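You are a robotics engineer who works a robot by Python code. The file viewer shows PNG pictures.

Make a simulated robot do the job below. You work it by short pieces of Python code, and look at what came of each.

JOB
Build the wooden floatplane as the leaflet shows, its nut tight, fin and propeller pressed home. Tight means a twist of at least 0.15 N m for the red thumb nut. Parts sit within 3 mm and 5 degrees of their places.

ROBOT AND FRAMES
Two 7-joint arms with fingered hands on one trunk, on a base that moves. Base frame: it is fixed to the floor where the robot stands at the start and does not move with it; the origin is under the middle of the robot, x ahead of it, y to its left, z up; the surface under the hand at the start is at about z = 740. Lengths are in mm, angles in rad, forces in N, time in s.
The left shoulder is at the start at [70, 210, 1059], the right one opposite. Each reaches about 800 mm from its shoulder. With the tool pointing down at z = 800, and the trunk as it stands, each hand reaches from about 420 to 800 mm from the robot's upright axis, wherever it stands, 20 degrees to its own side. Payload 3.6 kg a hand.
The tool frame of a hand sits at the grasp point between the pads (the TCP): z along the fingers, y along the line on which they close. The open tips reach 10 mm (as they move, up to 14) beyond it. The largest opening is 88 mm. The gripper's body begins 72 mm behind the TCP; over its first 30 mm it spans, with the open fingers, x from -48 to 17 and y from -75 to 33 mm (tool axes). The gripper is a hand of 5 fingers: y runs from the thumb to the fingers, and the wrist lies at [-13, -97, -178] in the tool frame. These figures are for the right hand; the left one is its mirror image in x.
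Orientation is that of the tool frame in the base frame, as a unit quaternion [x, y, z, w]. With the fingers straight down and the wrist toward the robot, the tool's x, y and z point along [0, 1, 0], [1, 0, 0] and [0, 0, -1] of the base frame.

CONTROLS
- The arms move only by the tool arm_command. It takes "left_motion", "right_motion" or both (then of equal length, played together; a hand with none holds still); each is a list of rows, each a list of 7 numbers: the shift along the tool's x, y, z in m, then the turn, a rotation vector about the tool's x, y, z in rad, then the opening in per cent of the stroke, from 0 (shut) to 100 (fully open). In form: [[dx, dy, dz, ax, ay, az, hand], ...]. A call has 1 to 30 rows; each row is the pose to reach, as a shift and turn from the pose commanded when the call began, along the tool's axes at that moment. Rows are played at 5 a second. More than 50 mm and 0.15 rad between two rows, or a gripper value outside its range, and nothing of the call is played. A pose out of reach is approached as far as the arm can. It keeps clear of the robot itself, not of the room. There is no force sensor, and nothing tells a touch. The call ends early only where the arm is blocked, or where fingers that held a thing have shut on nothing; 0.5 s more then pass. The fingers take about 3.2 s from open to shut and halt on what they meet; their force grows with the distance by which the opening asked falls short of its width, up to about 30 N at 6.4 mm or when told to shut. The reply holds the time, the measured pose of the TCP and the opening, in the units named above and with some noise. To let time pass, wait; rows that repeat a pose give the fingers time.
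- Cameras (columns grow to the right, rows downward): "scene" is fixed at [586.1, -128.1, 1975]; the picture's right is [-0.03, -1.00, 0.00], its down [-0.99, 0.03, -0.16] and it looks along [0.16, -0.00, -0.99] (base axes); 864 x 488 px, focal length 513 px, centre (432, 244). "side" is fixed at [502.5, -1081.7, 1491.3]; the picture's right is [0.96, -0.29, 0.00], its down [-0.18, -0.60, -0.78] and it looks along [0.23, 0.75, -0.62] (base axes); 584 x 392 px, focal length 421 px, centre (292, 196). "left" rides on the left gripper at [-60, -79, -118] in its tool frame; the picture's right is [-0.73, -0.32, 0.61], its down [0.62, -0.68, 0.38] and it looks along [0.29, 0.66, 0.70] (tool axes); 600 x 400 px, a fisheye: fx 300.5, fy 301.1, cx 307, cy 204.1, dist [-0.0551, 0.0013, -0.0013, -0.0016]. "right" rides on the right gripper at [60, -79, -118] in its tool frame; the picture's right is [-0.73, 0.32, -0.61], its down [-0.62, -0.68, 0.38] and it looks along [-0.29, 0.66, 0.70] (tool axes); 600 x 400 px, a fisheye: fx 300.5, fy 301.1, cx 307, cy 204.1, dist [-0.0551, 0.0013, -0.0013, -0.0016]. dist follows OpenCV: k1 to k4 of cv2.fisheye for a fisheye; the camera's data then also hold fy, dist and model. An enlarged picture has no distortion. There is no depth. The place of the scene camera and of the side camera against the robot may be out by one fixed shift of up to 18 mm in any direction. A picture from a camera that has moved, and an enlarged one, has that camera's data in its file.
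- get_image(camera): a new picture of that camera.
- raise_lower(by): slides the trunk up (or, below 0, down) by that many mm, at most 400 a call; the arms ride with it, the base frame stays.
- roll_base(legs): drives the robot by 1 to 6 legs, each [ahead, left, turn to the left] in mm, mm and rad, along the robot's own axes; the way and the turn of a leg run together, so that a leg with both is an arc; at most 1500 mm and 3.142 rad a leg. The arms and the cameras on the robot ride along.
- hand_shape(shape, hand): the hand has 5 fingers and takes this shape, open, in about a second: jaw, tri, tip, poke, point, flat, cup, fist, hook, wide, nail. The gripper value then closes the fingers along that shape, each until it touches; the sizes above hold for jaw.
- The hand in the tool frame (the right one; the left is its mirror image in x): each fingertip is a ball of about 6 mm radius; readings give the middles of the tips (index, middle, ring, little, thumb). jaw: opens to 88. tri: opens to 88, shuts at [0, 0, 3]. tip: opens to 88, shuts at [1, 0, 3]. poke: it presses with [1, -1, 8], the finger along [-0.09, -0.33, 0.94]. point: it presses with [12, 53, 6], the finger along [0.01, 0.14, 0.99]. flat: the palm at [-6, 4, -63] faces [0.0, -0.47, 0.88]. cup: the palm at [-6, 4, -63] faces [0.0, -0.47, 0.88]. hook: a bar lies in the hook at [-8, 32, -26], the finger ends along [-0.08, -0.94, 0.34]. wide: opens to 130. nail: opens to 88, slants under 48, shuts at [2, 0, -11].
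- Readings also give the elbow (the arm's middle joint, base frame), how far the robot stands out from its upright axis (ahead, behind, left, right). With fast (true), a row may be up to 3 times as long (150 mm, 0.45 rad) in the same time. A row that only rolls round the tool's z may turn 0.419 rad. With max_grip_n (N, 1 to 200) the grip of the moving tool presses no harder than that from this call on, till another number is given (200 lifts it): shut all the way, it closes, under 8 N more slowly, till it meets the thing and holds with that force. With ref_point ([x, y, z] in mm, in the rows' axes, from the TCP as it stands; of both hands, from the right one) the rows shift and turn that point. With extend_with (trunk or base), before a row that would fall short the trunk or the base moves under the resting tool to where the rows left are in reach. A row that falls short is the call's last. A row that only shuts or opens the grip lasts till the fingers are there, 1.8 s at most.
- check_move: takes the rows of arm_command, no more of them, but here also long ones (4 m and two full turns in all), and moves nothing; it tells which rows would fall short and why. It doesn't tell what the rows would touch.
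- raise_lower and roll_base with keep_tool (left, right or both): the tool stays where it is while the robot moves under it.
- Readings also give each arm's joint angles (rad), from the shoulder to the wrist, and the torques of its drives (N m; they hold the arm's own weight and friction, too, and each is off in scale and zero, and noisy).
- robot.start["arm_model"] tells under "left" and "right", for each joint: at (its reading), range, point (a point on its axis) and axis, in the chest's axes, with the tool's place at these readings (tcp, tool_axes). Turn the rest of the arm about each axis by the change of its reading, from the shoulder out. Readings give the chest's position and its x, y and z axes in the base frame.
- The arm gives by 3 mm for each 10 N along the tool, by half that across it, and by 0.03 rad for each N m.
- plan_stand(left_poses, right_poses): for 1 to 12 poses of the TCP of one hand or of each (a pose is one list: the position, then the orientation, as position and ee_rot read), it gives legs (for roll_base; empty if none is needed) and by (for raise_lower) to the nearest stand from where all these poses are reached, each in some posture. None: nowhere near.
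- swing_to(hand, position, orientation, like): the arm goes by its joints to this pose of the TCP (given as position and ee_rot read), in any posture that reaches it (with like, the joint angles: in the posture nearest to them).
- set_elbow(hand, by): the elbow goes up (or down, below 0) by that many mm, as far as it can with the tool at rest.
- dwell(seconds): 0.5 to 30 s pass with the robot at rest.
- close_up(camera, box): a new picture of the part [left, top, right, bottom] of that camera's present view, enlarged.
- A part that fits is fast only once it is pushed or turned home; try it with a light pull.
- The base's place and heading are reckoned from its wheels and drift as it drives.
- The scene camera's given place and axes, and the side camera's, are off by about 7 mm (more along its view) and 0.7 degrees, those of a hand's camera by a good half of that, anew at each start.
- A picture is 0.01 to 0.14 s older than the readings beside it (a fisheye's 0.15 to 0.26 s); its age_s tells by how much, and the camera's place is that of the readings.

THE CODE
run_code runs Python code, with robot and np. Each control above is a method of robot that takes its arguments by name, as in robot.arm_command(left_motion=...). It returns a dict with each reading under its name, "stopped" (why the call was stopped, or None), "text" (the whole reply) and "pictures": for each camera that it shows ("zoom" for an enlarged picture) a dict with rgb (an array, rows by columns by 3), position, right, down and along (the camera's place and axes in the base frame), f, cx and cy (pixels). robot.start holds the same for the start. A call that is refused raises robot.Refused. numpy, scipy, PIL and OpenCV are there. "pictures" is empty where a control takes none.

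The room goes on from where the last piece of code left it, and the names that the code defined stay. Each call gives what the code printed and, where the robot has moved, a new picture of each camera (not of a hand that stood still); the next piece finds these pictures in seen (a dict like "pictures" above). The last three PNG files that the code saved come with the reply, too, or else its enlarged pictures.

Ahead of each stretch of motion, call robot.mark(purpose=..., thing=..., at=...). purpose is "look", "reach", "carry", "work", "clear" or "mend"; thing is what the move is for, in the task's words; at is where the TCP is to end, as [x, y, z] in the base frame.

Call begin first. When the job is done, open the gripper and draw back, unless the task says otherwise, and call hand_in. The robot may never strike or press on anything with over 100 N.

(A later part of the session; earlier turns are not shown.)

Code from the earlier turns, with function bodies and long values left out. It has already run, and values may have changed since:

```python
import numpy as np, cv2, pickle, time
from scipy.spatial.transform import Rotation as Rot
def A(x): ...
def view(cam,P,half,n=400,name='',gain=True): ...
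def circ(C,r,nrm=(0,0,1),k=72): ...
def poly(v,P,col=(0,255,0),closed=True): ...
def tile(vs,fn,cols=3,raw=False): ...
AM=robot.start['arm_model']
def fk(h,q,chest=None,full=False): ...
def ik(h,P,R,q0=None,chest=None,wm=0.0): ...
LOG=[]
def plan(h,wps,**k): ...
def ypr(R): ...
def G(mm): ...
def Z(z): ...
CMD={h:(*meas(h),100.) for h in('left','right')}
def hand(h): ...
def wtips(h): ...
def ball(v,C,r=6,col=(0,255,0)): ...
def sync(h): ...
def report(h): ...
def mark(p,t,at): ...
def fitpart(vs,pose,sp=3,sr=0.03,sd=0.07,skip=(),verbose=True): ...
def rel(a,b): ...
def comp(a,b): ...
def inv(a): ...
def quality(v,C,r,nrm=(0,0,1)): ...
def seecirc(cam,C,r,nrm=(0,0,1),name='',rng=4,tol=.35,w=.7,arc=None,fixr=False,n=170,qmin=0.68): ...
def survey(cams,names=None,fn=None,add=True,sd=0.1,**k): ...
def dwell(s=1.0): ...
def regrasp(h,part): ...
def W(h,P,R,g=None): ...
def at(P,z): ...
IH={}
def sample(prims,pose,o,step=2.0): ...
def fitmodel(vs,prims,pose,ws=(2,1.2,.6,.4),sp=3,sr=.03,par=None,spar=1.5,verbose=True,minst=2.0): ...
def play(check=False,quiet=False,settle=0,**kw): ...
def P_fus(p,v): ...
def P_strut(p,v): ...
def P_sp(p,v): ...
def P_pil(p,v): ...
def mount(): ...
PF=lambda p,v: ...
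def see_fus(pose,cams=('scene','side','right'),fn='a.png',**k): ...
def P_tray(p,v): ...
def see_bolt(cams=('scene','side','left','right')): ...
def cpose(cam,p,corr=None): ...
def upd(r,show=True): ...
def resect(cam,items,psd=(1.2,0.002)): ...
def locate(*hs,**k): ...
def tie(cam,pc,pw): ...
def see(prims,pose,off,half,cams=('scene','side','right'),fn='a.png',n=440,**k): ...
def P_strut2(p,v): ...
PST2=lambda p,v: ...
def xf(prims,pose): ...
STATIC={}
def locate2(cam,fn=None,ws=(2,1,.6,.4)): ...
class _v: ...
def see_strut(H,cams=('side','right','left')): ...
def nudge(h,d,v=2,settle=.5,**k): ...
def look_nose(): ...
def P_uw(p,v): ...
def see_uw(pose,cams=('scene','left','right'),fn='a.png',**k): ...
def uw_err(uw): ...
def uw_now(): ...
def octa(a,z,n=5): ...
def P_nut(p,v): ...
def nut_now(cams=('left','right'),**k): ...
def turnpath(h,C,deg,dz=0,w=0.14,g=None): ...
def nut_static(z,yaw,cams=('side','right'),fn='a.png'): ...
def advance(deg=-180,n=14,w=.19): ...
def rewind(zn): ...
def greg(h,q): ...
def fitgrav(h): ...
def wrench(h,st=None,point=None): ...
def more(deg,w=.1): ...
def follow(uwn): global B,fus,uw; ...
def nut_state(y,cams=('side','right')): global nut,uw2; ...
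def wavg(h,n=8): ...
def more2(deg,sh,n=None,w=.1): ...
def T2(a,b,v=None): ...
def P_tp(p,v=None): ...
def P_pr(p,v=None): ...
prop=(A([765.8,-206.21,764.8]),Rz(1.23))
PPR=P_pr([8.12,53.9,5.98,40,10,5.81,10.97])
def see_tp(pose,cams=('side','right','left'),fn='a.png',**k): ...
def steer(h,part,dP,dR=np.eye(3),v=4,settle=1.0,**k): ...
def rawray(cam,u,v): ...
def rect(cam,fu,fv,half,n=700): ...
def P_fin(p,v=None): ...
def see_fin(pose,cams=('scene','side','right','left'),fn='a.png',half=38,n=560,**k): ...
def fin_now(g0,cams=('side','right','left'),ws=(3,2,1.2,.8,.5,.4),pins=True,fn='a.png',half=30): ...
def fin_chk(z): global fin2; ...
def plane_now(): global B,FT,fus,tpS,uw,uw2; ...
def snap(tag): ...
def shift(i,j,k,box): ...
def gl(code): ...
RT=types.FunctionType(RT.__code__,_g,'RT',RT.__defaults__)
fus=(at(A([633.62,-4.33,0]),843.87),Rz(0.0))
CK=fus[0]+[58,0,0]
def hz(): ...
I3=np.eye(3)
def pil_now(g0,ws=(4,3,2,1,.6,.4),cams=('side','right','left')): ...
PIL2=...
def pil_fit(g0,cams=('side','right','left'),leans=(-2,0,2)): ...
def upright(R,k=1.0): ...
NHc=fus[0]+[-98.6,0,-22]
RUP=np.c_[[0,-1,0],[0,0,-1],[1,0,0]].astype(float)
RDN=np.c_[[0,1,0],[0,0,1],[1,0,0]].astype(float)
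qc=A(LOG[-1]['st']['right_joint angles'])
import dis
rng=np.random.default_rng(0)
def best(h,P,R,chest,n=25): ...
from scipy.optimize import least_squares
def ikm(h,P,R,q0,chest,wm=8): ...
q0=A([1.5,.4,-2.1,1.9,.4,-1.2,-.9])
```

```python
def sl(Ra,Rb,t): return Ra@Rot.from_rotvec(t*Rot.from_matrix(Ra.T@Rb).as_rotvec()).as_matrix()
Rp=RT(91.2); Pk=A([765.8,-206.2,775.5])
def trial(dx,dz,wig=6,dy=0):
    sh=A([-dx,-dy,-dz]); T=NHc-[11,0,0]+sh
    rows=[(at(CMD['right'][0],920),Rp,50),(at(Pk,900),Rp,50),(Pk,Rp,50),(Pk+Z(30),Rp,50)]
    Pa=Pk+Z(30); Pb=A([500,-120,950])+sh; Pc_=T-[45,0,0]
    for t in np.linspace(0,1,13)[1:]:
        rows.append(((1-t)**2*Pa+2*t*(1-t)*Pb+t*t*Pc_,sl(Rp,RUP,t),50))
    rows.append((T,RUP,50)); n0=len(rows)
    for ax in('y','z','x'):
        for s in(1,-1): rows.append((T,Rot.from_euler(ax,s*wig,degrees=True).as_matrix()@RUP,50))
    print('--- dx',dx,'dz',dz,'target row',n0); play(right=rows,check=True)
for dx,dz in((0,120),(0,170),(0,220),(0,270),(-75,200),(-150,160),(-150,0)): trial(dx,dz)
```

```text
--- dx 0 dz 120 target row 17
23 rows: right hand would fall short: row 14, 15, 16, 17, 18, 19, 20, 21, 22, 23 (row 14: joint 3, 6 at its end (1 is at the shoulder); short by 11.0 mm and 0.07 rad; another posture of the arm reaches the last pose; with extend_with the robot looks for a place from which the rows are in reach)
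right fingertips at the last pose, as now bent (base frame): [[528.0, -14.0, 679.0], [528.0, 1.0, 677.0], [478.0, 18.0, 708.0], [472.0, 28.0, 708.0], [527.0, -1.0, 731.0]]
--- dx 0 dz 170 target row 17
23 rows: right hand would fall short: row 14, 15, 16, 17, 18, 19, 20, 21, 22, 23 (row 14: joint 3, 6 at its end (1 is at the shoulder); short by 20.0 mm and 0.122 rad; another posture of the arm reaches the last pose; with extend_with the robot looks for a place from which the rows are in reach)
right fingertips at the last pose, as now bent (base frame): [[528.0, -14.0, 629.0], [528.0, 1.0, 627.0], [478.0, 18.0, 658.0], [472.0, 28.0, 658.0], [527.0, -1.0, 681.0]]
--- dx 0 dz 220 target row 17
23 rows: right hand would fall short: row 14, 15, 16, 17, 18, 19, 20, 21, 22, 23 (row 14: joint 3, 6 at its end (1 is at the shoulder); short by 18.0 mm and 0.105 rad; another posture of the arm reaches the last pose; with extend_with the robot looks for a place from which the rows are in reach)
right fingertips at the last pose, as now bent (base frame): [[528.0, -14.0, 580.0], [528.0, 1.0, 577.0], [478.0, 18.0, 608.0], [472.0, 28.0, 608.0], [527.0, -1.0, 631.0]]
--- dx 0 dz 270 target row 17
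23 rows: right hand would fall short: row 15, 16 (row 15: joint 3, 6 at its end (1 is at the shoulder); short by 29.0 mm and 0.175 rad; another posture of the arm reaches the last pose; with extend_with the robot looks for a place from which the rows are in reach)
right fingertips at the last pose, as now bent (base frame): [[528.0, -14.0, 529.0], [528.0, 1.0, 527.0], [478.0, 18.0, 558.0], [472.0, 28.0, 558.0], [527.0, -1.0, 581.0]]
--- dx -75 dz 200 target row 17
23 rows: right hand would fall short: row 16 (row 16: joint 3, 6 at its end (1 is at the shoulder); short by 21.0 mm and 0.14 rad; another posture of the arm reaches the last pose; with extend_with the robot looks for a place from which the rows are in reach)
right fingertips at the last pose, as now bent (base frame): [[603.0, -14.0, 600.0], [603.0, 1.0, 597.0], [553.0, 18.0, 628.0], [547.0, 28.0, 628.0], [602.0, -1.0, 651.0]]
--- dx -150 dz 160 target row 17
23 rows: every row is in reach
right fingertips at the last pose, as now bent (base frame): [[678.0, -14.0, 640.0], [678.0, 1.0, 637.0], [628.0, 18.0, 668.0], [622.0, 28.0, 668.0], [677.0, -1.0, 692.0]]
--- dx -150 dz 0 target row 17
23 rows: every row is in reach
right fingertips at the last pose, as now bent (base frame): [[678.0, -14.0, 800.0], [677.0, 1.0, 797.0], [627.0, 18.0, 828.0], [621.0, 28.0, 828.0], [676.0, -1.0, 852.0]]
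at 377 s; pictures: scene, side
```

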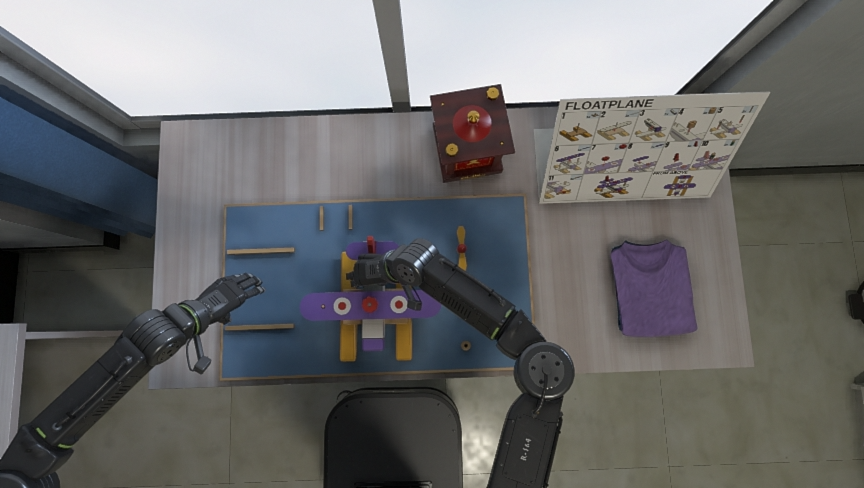

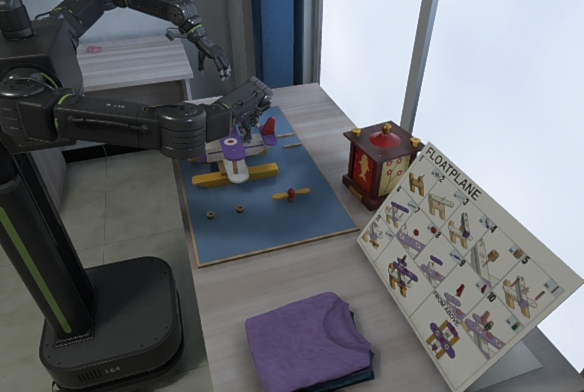

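```python
Pk=prop[0]+[-.3,.5,12.5]
mark('reach','propeller',Pk)
P0=CMD['right'][0]
pl=plan('right',[(at(P0,908),None,None),(A([712,-105,900]),Rp,None),(at(Pk,850)+[-3,5,0],Rp,None),(at(Pk,812),Rp,G(42))],v=25,blend=12,ease=False)
pl=[(P0+Z(9),CMD['right'][1],CMD['right'][2])]+pl+[(at(Pk,z),Rp,G(g_)) for z,g_ in((795,39),(783,36),(Pk[2],36))]
for P,R,g in pl: print(P.round(0),ypr(R).round(0),round(g))
play(right=pl,settle=.5)
locate2('right'); report('right')
tw=wtips('right'); print(np.round((tw-prop[0])@prop[1],1))
p3=see([PIL2[2],PIL2[3]],(CK-Z(24),I3),[0,0,35],26,cams=('scene','side','left'),ws=(2,1.2,.7,.5),sr=.02,fn='b.png')
vs=[view(c,prop[0]+Z(10),40,600) for c in('side','right')]
for v in vs:
    for t in tw[[0,1,4]]: ball(v,t)
tile(vs,'a.png',2)
```

```text
[689.  -5. 864.] [92. -2. -0.] 48
[689.  -5. 879.] [92. -2. -0.] 48
[689.  -6. 902.] [92. -2. -0.] 48
[694. -27. 906.] [92. -2. -0.] 48
[699. -50. 904.] [92. -1. -0.] 48
[704. -73. 903.] [91. -1. -0.] 48
[710. -96. 901.] [91. -0. -0.] 48
[ 718. -117.  894.] [91.  0.  0.] 48
[ 728. -136.  884.] [91.  0.  0.] 48
[ 738. -154.  874.] [91.  0.  0.] 48
[ 748. -173.  864.] [91.  0.  0.] 48
[ 758. -192.  854.] [91.  0.  0.] 48
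[ 764. -203.  835.] [91.  0.  0.] 48
[ 766. -206.  812.] [91.  0.  0.] 48
[ 766. -206.  795.] [91.  0.  0.] 44
[ 766. -206.  783.] [91.  0.  0.] 41
[ 766. -206.  777.] [91.  0.  0.] 41
right at [ 766.2 -206.8  777.8] ypr [91.17 -0.22 -0.15] w 35.7 | hand-cmd [ 0.7 -1.1  0.5] [ 4. -3. -0.] read [765.9, -205.1, 781.5] 
   q [1.269, 0.457, -1.497, 0.616, 2.136, -1.279, -1.621] elbow [494.9, -320.9, 1037.6] tq [16.82, 2.22, 3.97, 0.57, 0.56, 0.08, 0.11] chest [153.5, 0.8, 1119.9] t 381.4 
   tips [[6.7, 24.0, 3.5], [-7.5, 24.5, 2.4], [-21.2, -5.6, -45.7], [-30.4, -7.3, -52.2], [0.2, -25.2, 2.9]]
tie right [-0.5   1.69 -0.29] [ 0.04 -0.03  0.02]
right at [ 765.7 -205.   777.6] ypr [91.19 -0.26 -0.18] w 35.7 | hand-cmd [0.2 0.7 0.3] [ 5. -3. -0.] read [765.9, -205.1, 781.5] 
   q [1.269, 0.457, -1.497, 0.616, 2.136, -1.279, -1.621] elbow [494.9, -320.9, 1037.6] tq [16.82, 2.22, 3.97, 0.57, 0.56, 0.08, 0.11] chest [153.5, 0.8, 1119.9] t 381.4 
   tips [[6.7, 24.0, 3.5], [-7.5, 24.5, 2.4], [-21.2, -5.6, -45.7], [-30.4, -7.3, -52.2], [0.2, -25.2, 2.9]]
[[ -6.7  25.2   9.4]
 [  7.5  25.7  10.6]
 [ 21.   -4.6  58.6]
 [ 30.2  -6.3  65.1]
 [ -0.3 -24.    9.8]]
model at [691.41  -4.15 819.65] yaw/lean [-0.    0.19  0.91] moved [-0.21  0.18 -0.22] [-0.91  0.19  0.  ] +- [0.28 0.23 0.05] [0.32 0.39 1.15] scene:53/54 0.11 side:43/54 0.13 left:42/54 0.16
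at 381 s; pictures: scene, right, side, b.png, a.png
```

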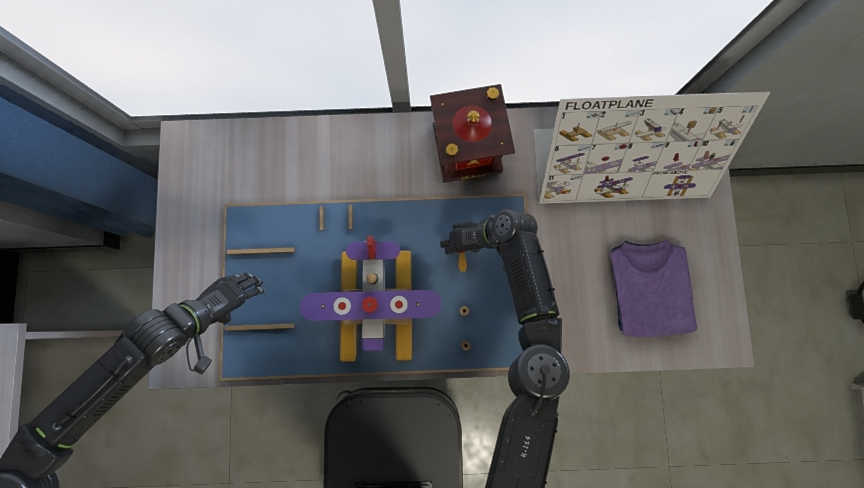

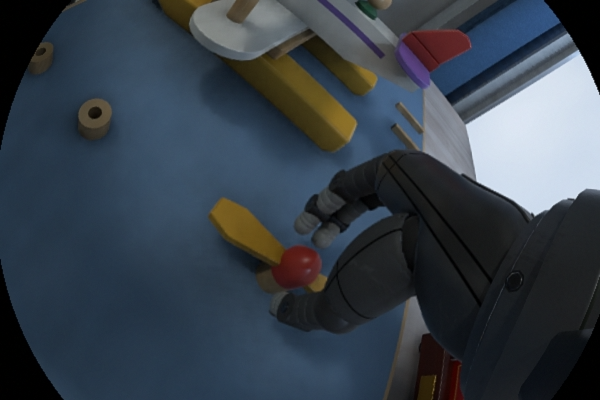

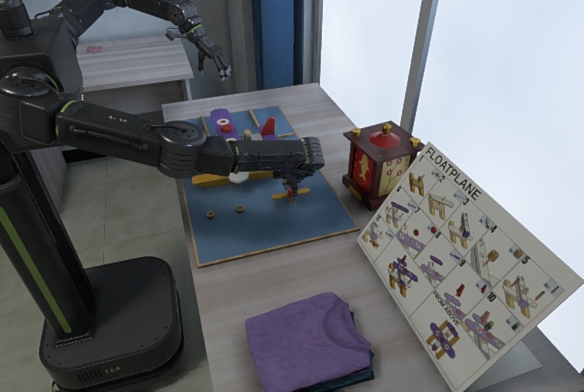

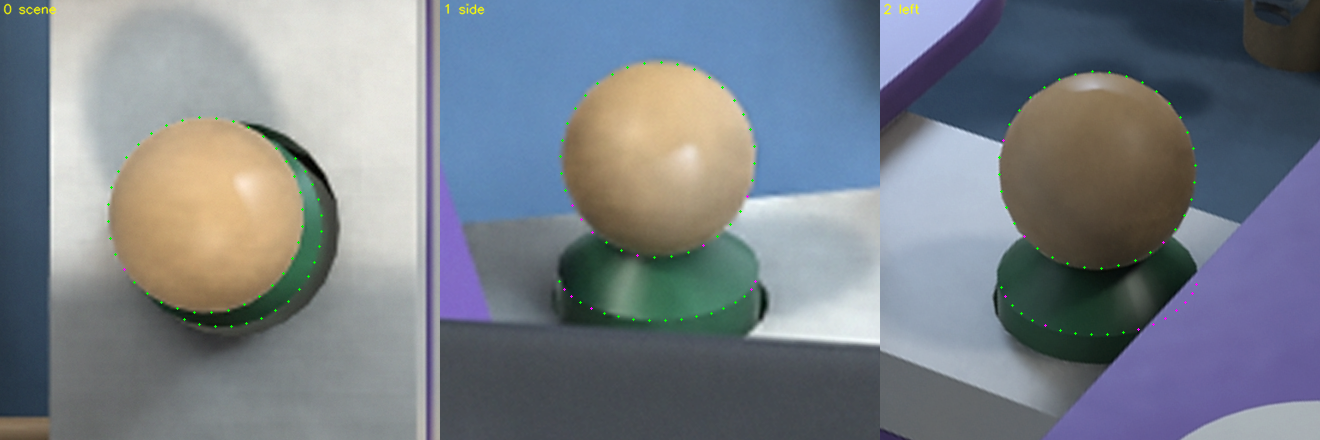

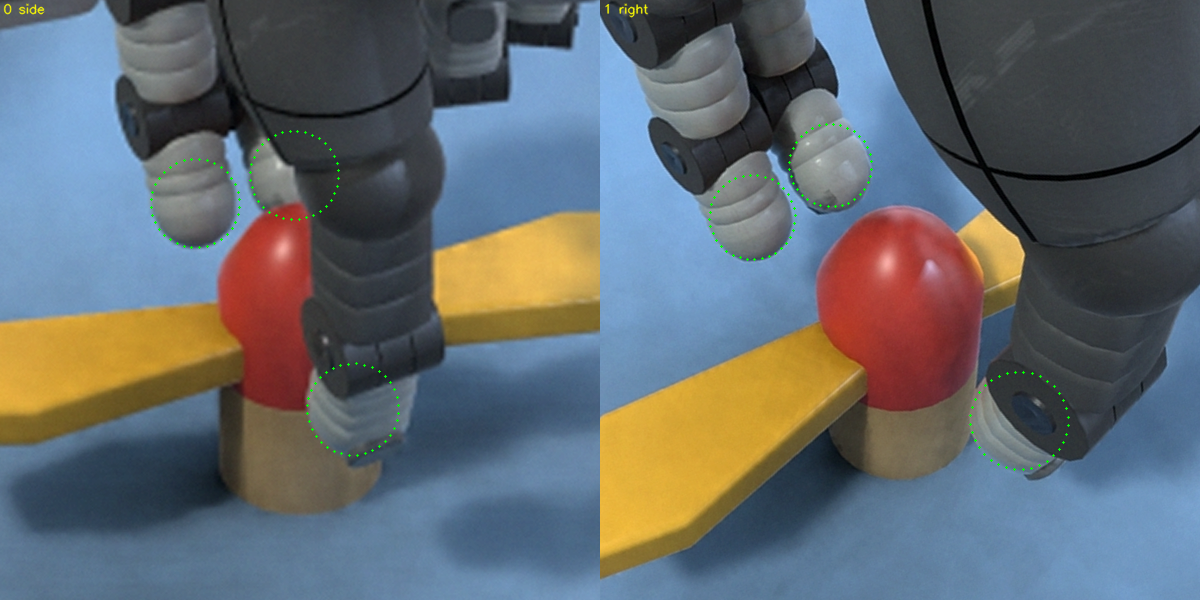

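```python
Pc,Rc,_=CMD['right']; P1=Pc+[0,-1.0,-.6]
play(right=[(P1,Rc,G(31)),(P1,Rc,0)],max_grip_n=14,settle=.5)
STATIC.pop('prop')
locate2('right'); print(wrench('right')[0])
PPR2=[p for p in PPR if p[0]=='line']+[('cyl',[0,0,1],[0,0,13],10.97,10),('circ',[0,0,0],10.97,None,1)]
pr2=see(PPR2,prop,[0,0,5],58,cams=('side','right','left'),ws=(3,2,1.2,.7,.5),sr=.08,fn='a.png',n=600)
tw=wtips('right'); print(np.round((tw-pr2[0])@pr2[1],1))
```

```text
right at [ 765.1 -206.6  776.7] ypr [91.08 -0.2  -0.11] w 15.8 | hand-cmd [-0.4  0.1 -0. ] [ 3. -2. -2.] read [765.7, -205.4, 780.1] 
   q [1.267, 0.461, -1.496, 0.618, 2.136, -1.278, -1.621] elbow [494.3, -322.9, 1034.8] tq [16.51, 1.71, 3.93, 0.62, 0.6, 0.01, 0.12] chest [153.6, 0.7, 1119.9] t 384.5 
   tips [[8.0, 13.5, 3.8], [-8.4, 12.7, 3.8], [-20.7, -4.4, -54.9], [-30.9, -4.7, -58.4], [-0.3, -14.0, 2.1]]
tie right [ 0.29  0.7  -0.08] [ 0.06 -0.05  0.11]
[-0.243  0.375 -0.035  0.015  0.02   0.005]
model at [ 765.19 -205.74  765.23] yaw/lean [ 1.59 -1.49  0.92] moved [-0.61  0.47  0.43] [-0.92 -1.49  0.35] +- [0.06 0.06 0.04] [0.23 0.07 0.08] side:82/124 0.09 right:53/124 0.16 left:33/124 0.16 
[[ -7.5  13.5   8.1]
 [  8.9  12.6   7.7]
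 [ 22.4  -5.9  65.8]
 [ 32.7  -6.3  69. ]
 [  0.6 -14.1   9.1]]
at 384 s; pictures: scene, right, side, a.png
```

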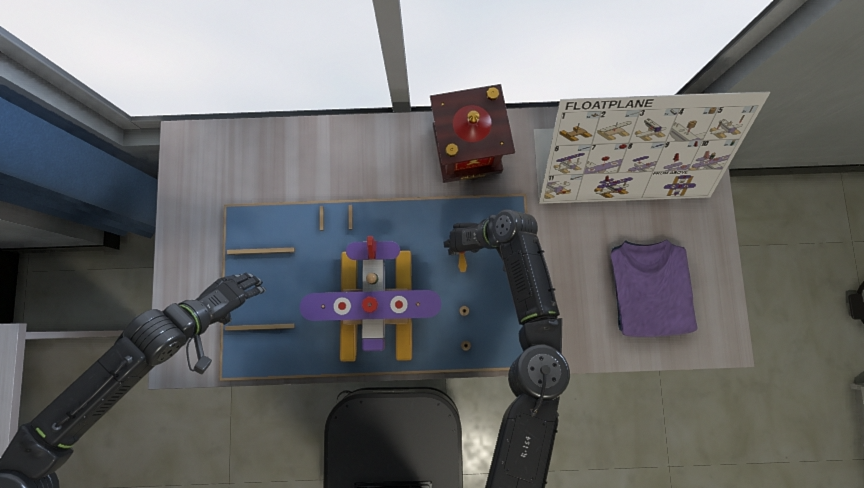

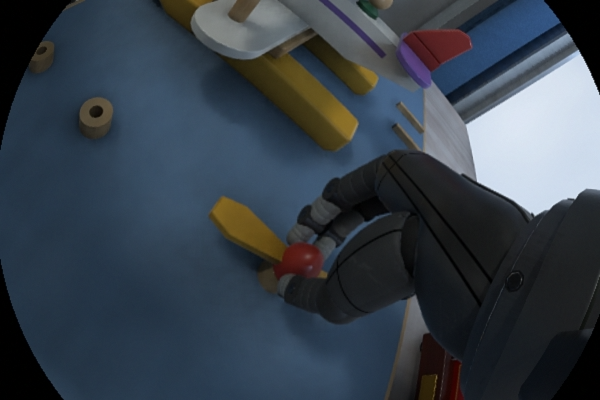

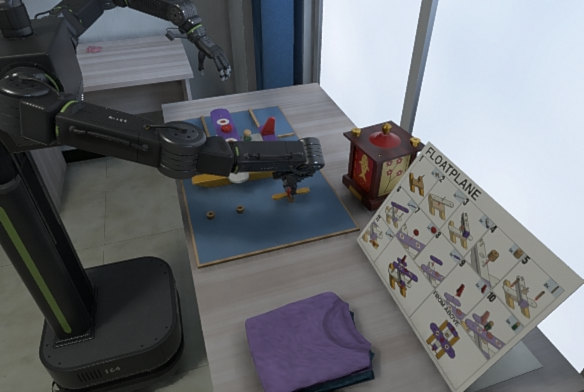

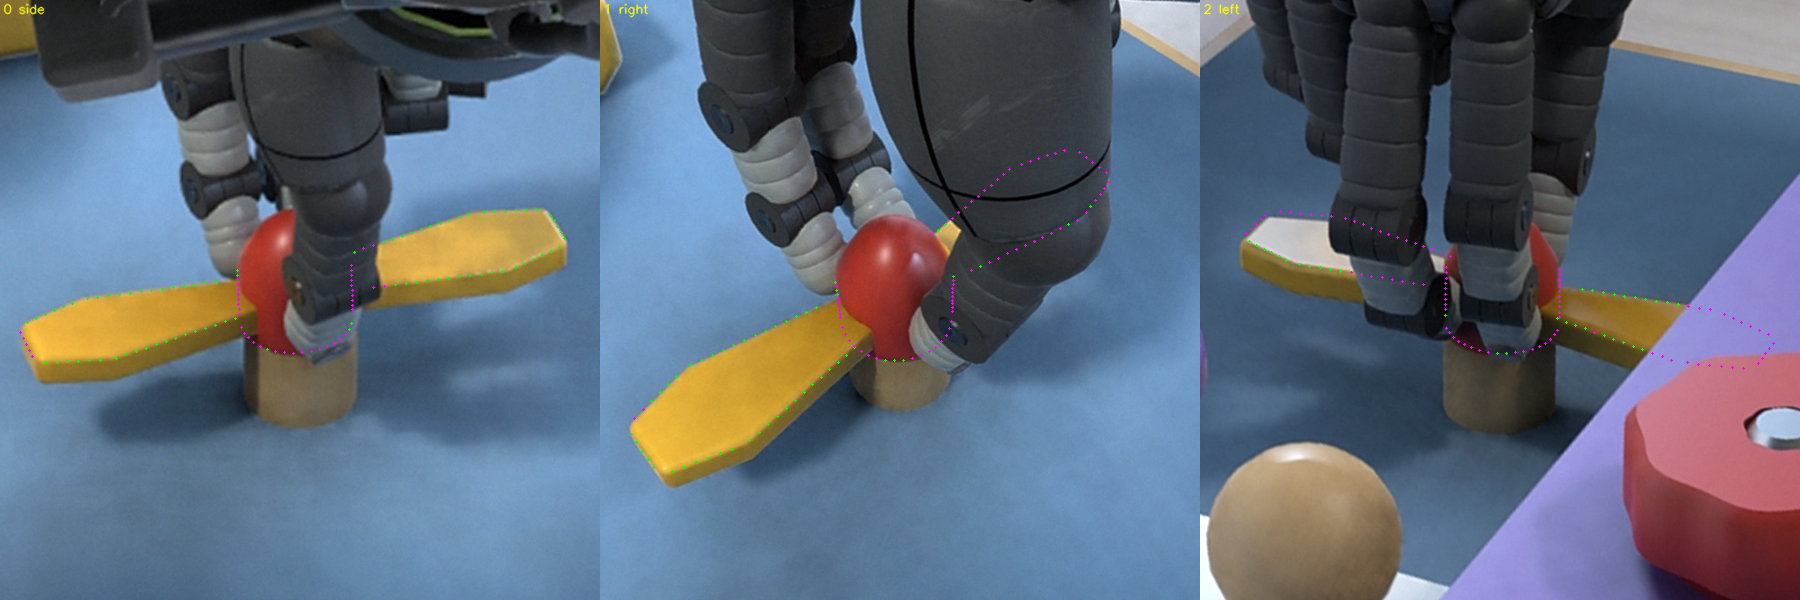

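```python
regrasp('right',pr2)
mark('carry','propeller',NHc-[11,0,0])
Pc,Rc,g=CMD['right']
pl=[(Pc+Z(z),Rc,g) for z in(3,8,14,21,31)]+[(Pc+d,Rc,g) for d in A([[-1,-3,46],[-3,-10,63],[-5,-19,77],[-6,-24,83]])]
play(right=pl,settle=.5)
locate2('right'); locate2('left')
PPR3=[p for p in PPR if p[0]=='line']+[('cyl',[0,0,1],[0,0,13],10.97,10),('circ',[0,0,0],10.97,None,1)]
pr2=see(PPR3,comp(hand('right')[:2],IH['right']),[0,0,0],58,cams=('side','right','left'),ws=(4,3,2,1.2,.7,.5),sr=.1,fn='a.png',n=600)
print(rel(hand('right')[:2],pr2), IH['right'])
vs=[view(c,pr2[0]-Z(5),24,600) for c in('side','right','left')]
for v in vs:
    for z in(0,-12,-16): poly(v,circ(pr2[0]+pr2[1]@Z(z),4,pr2[1][:,2]),col=(255,255,0))
tile(vs,'b.png',3)
```

```text
right at [ 760.  -229.6  860. ] ypr [91.19 -0.38 -0.16] w 16.2 | hand-cmd [0.6 0.1 0.3] [2. 0. 0.] read [760.9, -229.4, 862.9] 
   q [1.415, 0.623, -1.529, 0.855, 2.159, -1.344, -1.478] elbow [482.6, -366.2, 1074.0] tq [16.13, 1.08, 5.16, 0.37, 0.58, 0.13, 0.1] chest [154.0, 0.1, 1118.3] t 387.1 
   tips [[6.5, 12.8, 2.4], [-8.4, 12.7, 3.8], [-21.2, -4.4, -54.8], [-30.9, -4.7, -58.4], [-0.3, -14.0, 2.1]]
tie right [-0.92  0.23  0.58] [-0.15 -0.03 -0.05]
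tie left [ 0.77 -0.42 -0.17] [-0.05  0.14 -0.03]
model at [ 759.17 -230.24  849.01] yaw/lean [ 2.09 -0.65  0.25] moved [ 0.17 -0.41  0.13] [0.69 0.87 0.55] +- [0.06 0.06 0.04] [0.21 0.06 0.08] side:91/124 0.09 right:41/124 0.15 left:46/124 0.15 
(array([ 0.047, -0.504, 11.347]), array([[-1.   ,  0.017,  0.008],
       [ 0.017,  1.   ,  0.009],
       [-0.008,  0.009, -1.   ]])) (array([ 0.21 , -0.093, 11.481]), array([[-1.   ,  0.007,  0.023],
       [ 0.007,  1.   ,  0.021],
       [-0.023,  0.021, -1.   ]]))
at 387 s; pictures: scene, right, side, a.png, b.png
```

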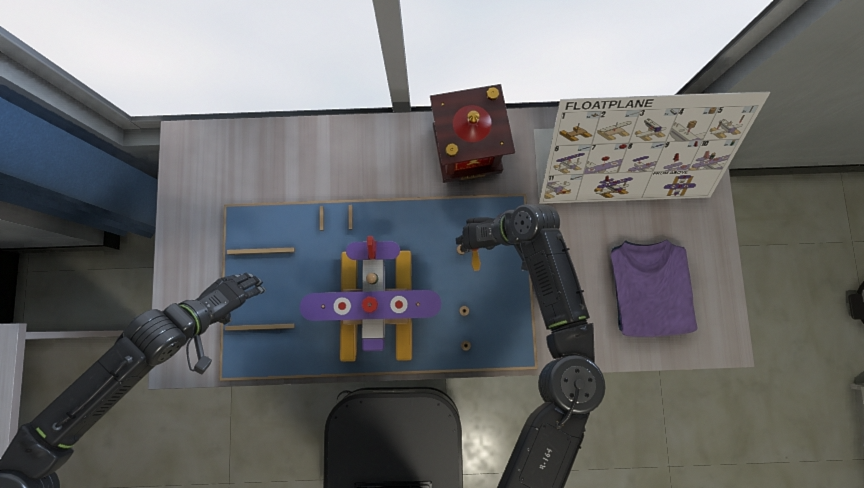

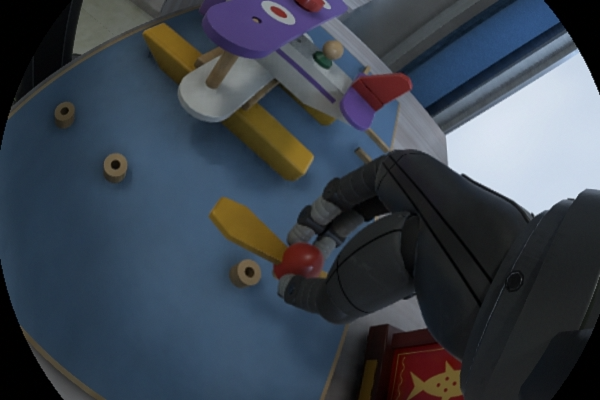

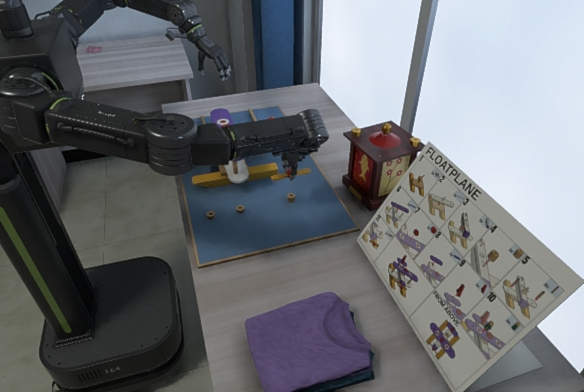

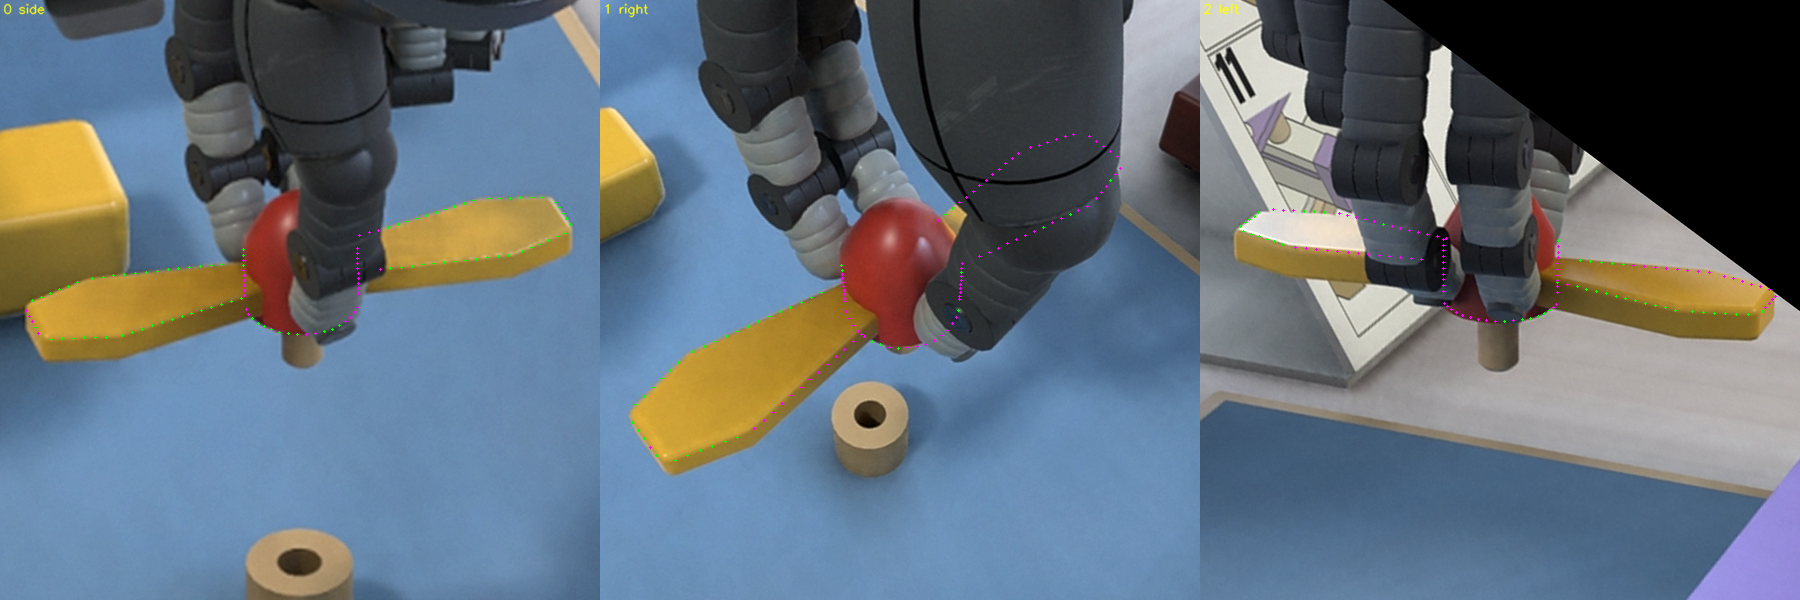

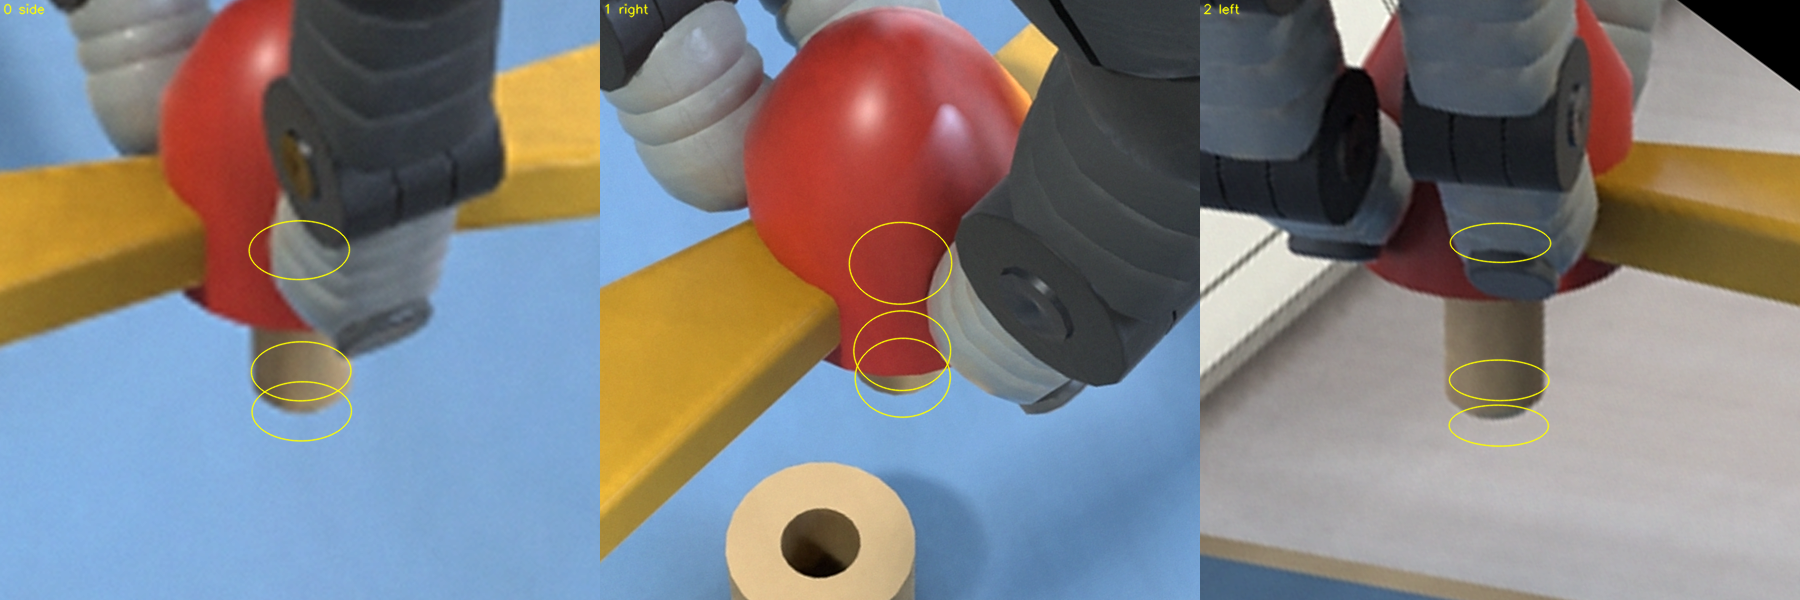

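```python
regrasp('right',pr2)
offs={h:hand(h)[0]-CMD[h][0] for h in CMD}
upd(robot.roll_base(legs=[[-150,0,0]]))
st=LOG[-1]['st']; print(st['stopped'],st['robot x, y, heading'],st['chest position'])
locate2('right',ws=(8,5,3,2,1,.6,.4),fn='b.png'); locate2('right'); locate2('left',ws=(8,5,3,2,1,.6,.4),fn='c.png'); locate2('left')
report('right'); report('left')
pr2=see(PPR3,comp(hand('right')[:2],IH['right']),[0,0,0],58,cams=('side','right','scene'),ws=(4,3,2,1.2,.7,.5),sr=.1,fn='a.png',n=600)
```

```text
None [-3.9, 3.4, 0.004] [0.9, 1.6, 1118.6]
tie right [-1.54 -0.41  1.16] [ 0.04 -0.09 -0.03]
tie right [0.03 0.05 0.03] [-0.01  0.   -0.  ]
tie left [-1.81 -1.93  0.47] [-0.05  0.08 -0.11]
tie left [-0.   -0.13  0.03] [ 0.01 -0.    0.  ]
right at [ 606.4 -227.9  860.4] ypr [91.44 -0.21 -0.14] w 16.2 | hand-cmd [-152.8    1.9    0. ] [-0.  1.  5.] read [607.2, -226.7, 863.0] 
   q [1.415, 0.623, -1.529, 0.852, 2.159, -1.346, -1.48] elbow [334.9, -364.3, 1078.8] tq [16.72, 2.18, 5.16, 0.45, 0.52, 0.2, 0.15] chest [0.9, 1.6, 1118.6] t 389.2 
   tips [[6.5, 12.8, 2.4], [-8.4, 12.7, 3.8], [-21.2, -4.4, -54.8], [-30.9, -4.7, -58.4], [-0.3, -14.0, 2.1]]
left at [481.1 237.6 951.4] ypr [-44.74  -0.07  -0.05] w 72.9 | hand-cmd [-158.9    2.6    1.4] [-2. -0.  5.] read [485.0, 240.9, 952.8] 
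   q [2.089, 1.206, -2.142, 2.011, 1.733, -0.777, -0.059] elbow [187.2, 488.7, 1172.5] tq [10.56, -3.14, 6.08, 1.02, 0.02, 0.43, -0.04] chest [0.9, 1.6, 1118.6] t 389.2 
   tips [[-5.4, 43.8, 3.6], [9.3, 42.5, 2.6], [23.0, 43.2, 0.7], [36.6, 40.0, -11.2], [0.0, -44.1, 2.0]]
model at [ 606.92 -227.56  848.09] yaw/lean [ 3.26  0.13 -0.02] moved [ 0.57  0.79 -0.96] [0.28 0.74 0.87] +- [0.05 0.07 0.06] [0.23 0.1  0.11] side:94/124 0.08 right:35/124 0.13 scene:46/124 0.10
at 389 s; pictures: scene, right, left, side, b.png, c.png, a.png
```

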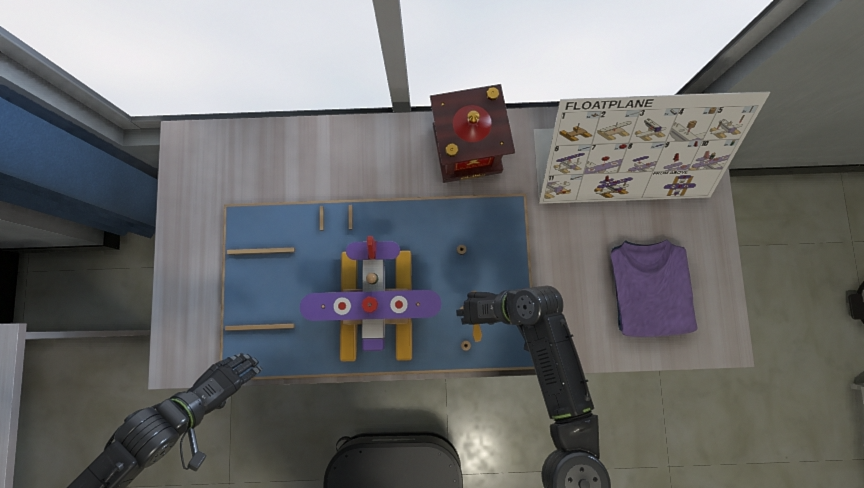

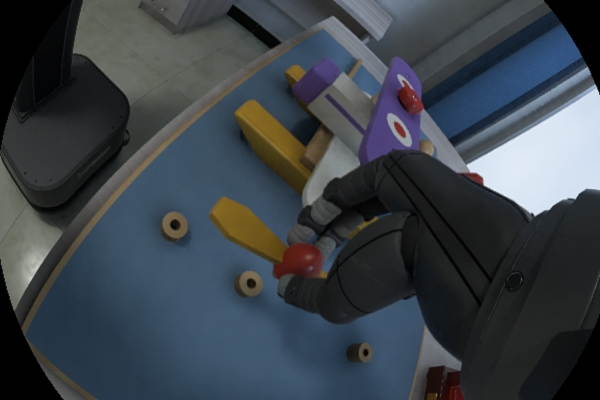

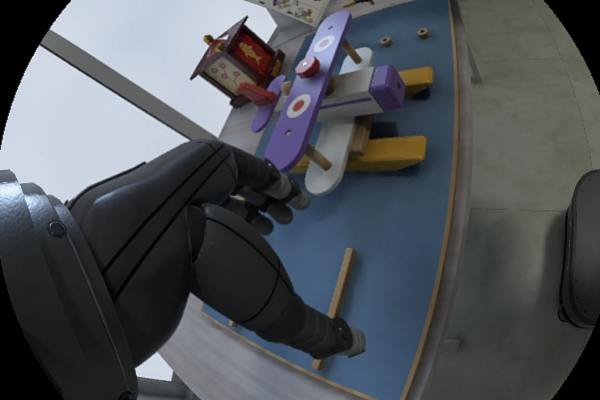

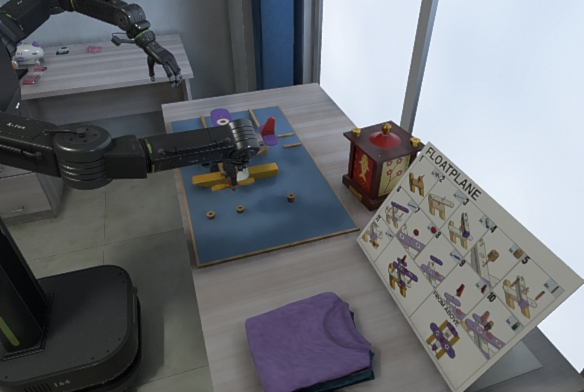

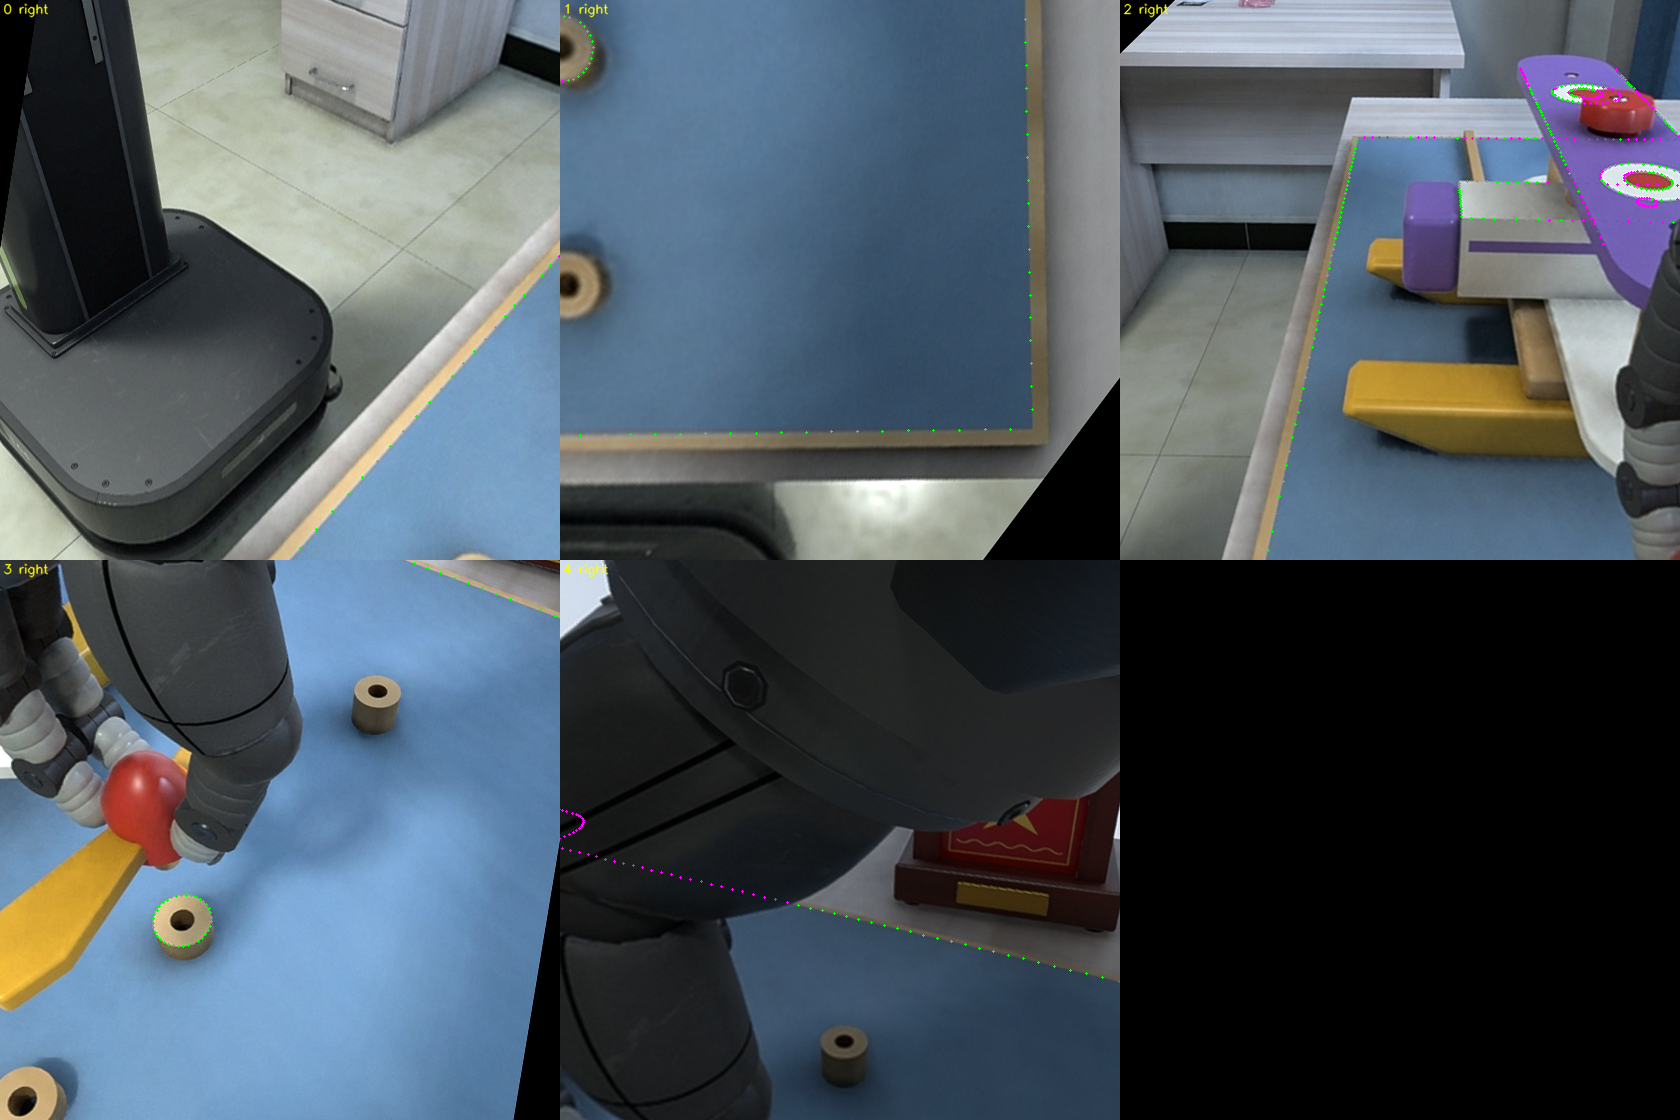

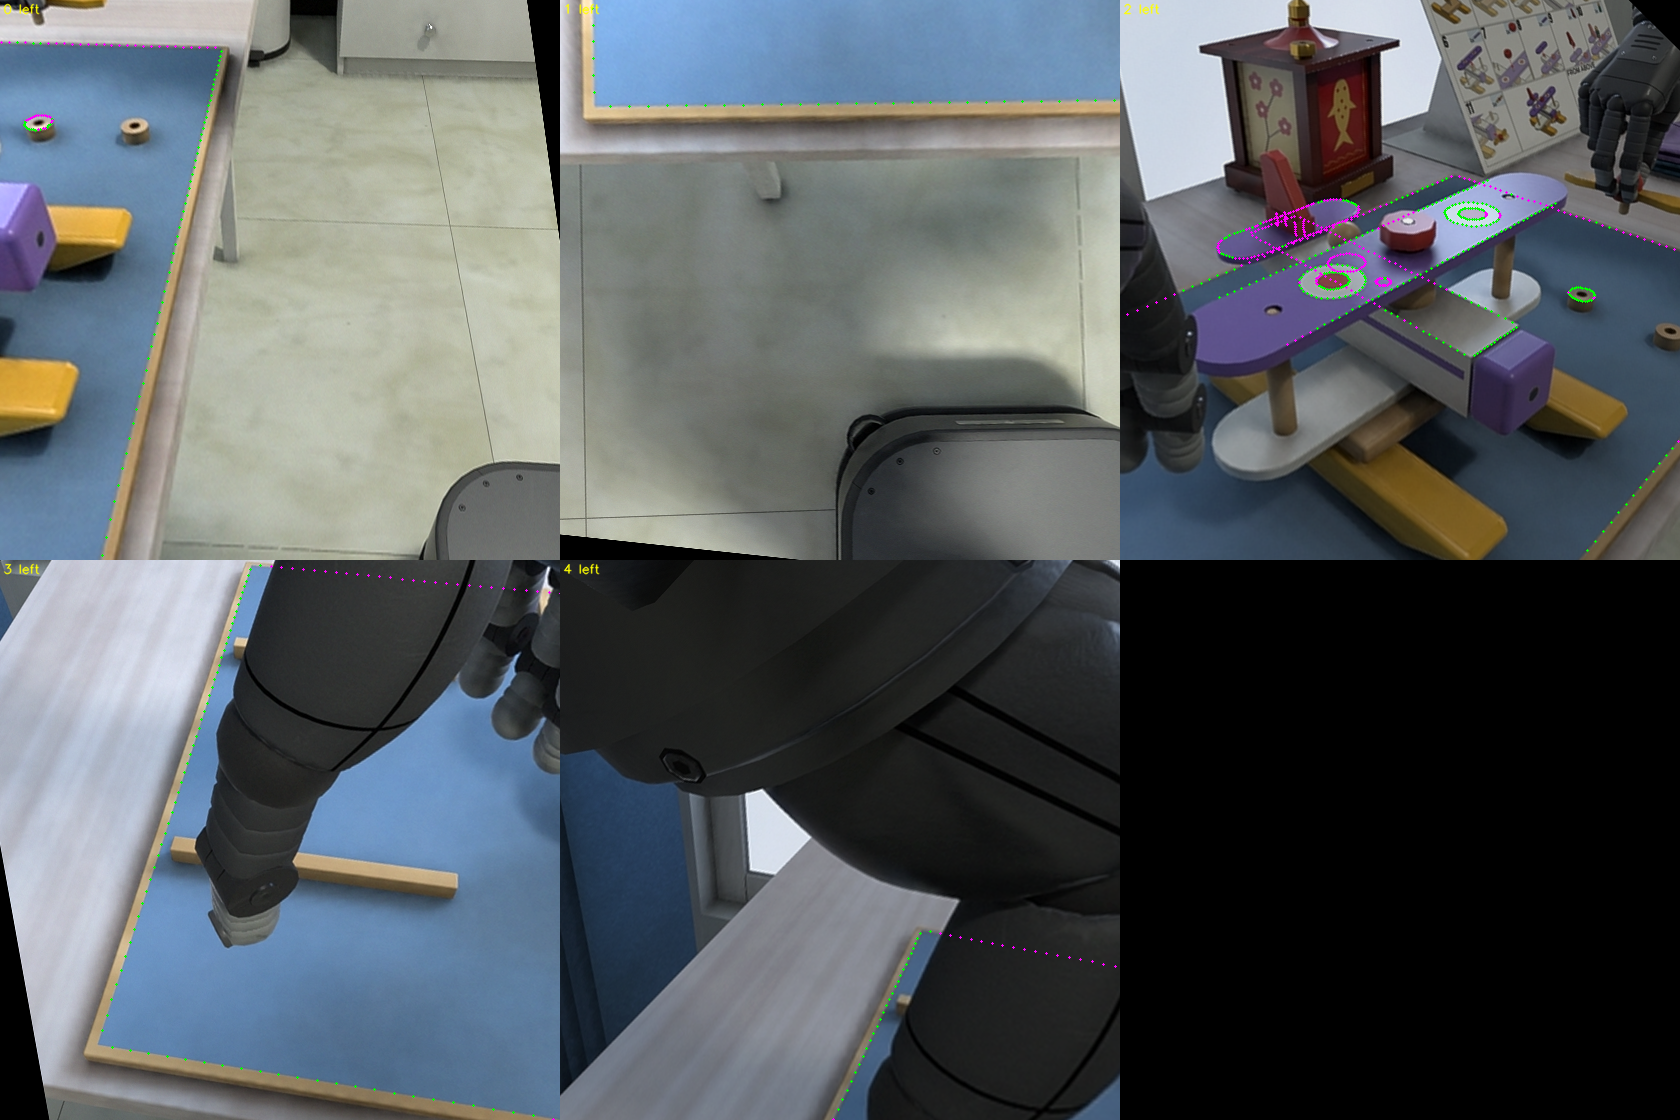

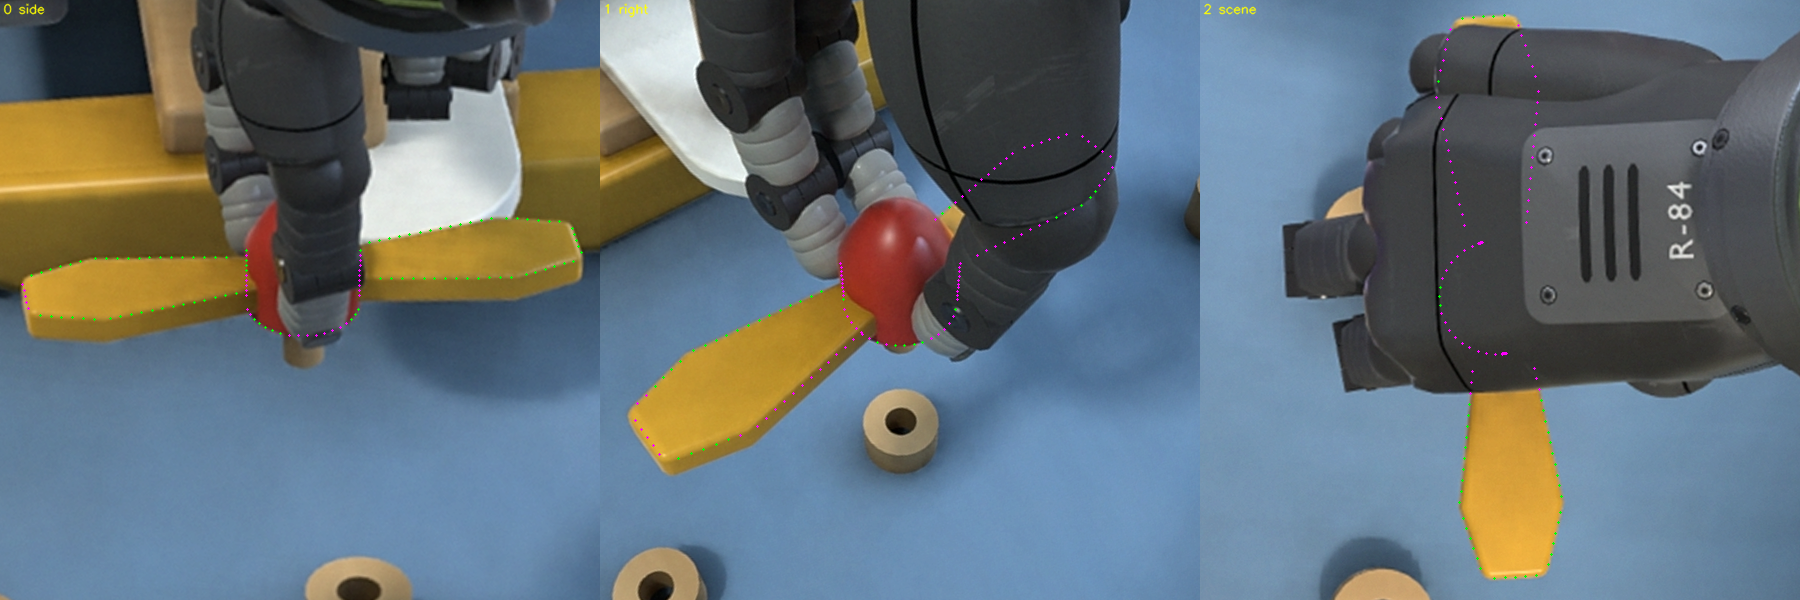

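```python
for h in('left','right'):
    g=CMD[h][2]; sync(h); CMD[h]=(CMD[h][0],CMD[h][1],g)
print(CMD)
regrasp('right',pr2)
vs=[view(c,NHc+[4,0,0],32,600) for c in('left','scene','side','right')]
for v in vs:
    poly(v,circ(NHc,4.55,[1,0,0]),col=(0,255,0))
    poly(v,NHc+A([[0,19,19],[0,-19,19],[0,-19,-19],[0,19,-19]]),col=(255,255,0))
tile(vs,'a.png',2)
print(seecirc('left',NHc,4.55,nrm=(1,0,0),name='nose'))
```

```text
{'left': (array([481.126, 237.623, 951.408]), array([[ 0.704,  0.71 ,  0.   ],
       [ 0.71 , -0.704, -0.002],
       [-0.001,  0.001, -1.   ]]), 84.0909090909091), 'right': (array([ 606.36 , -227.881,  860.4  ]), array([[-1.   , -0.025,  0.002],
       [-0.025,  1.   ,  0.004],
       [-0.002,  0.004, -1.   ]]), 0)}
<V object at 0x7f995f2d7a70>
at 389 s; pictures: a.png
```

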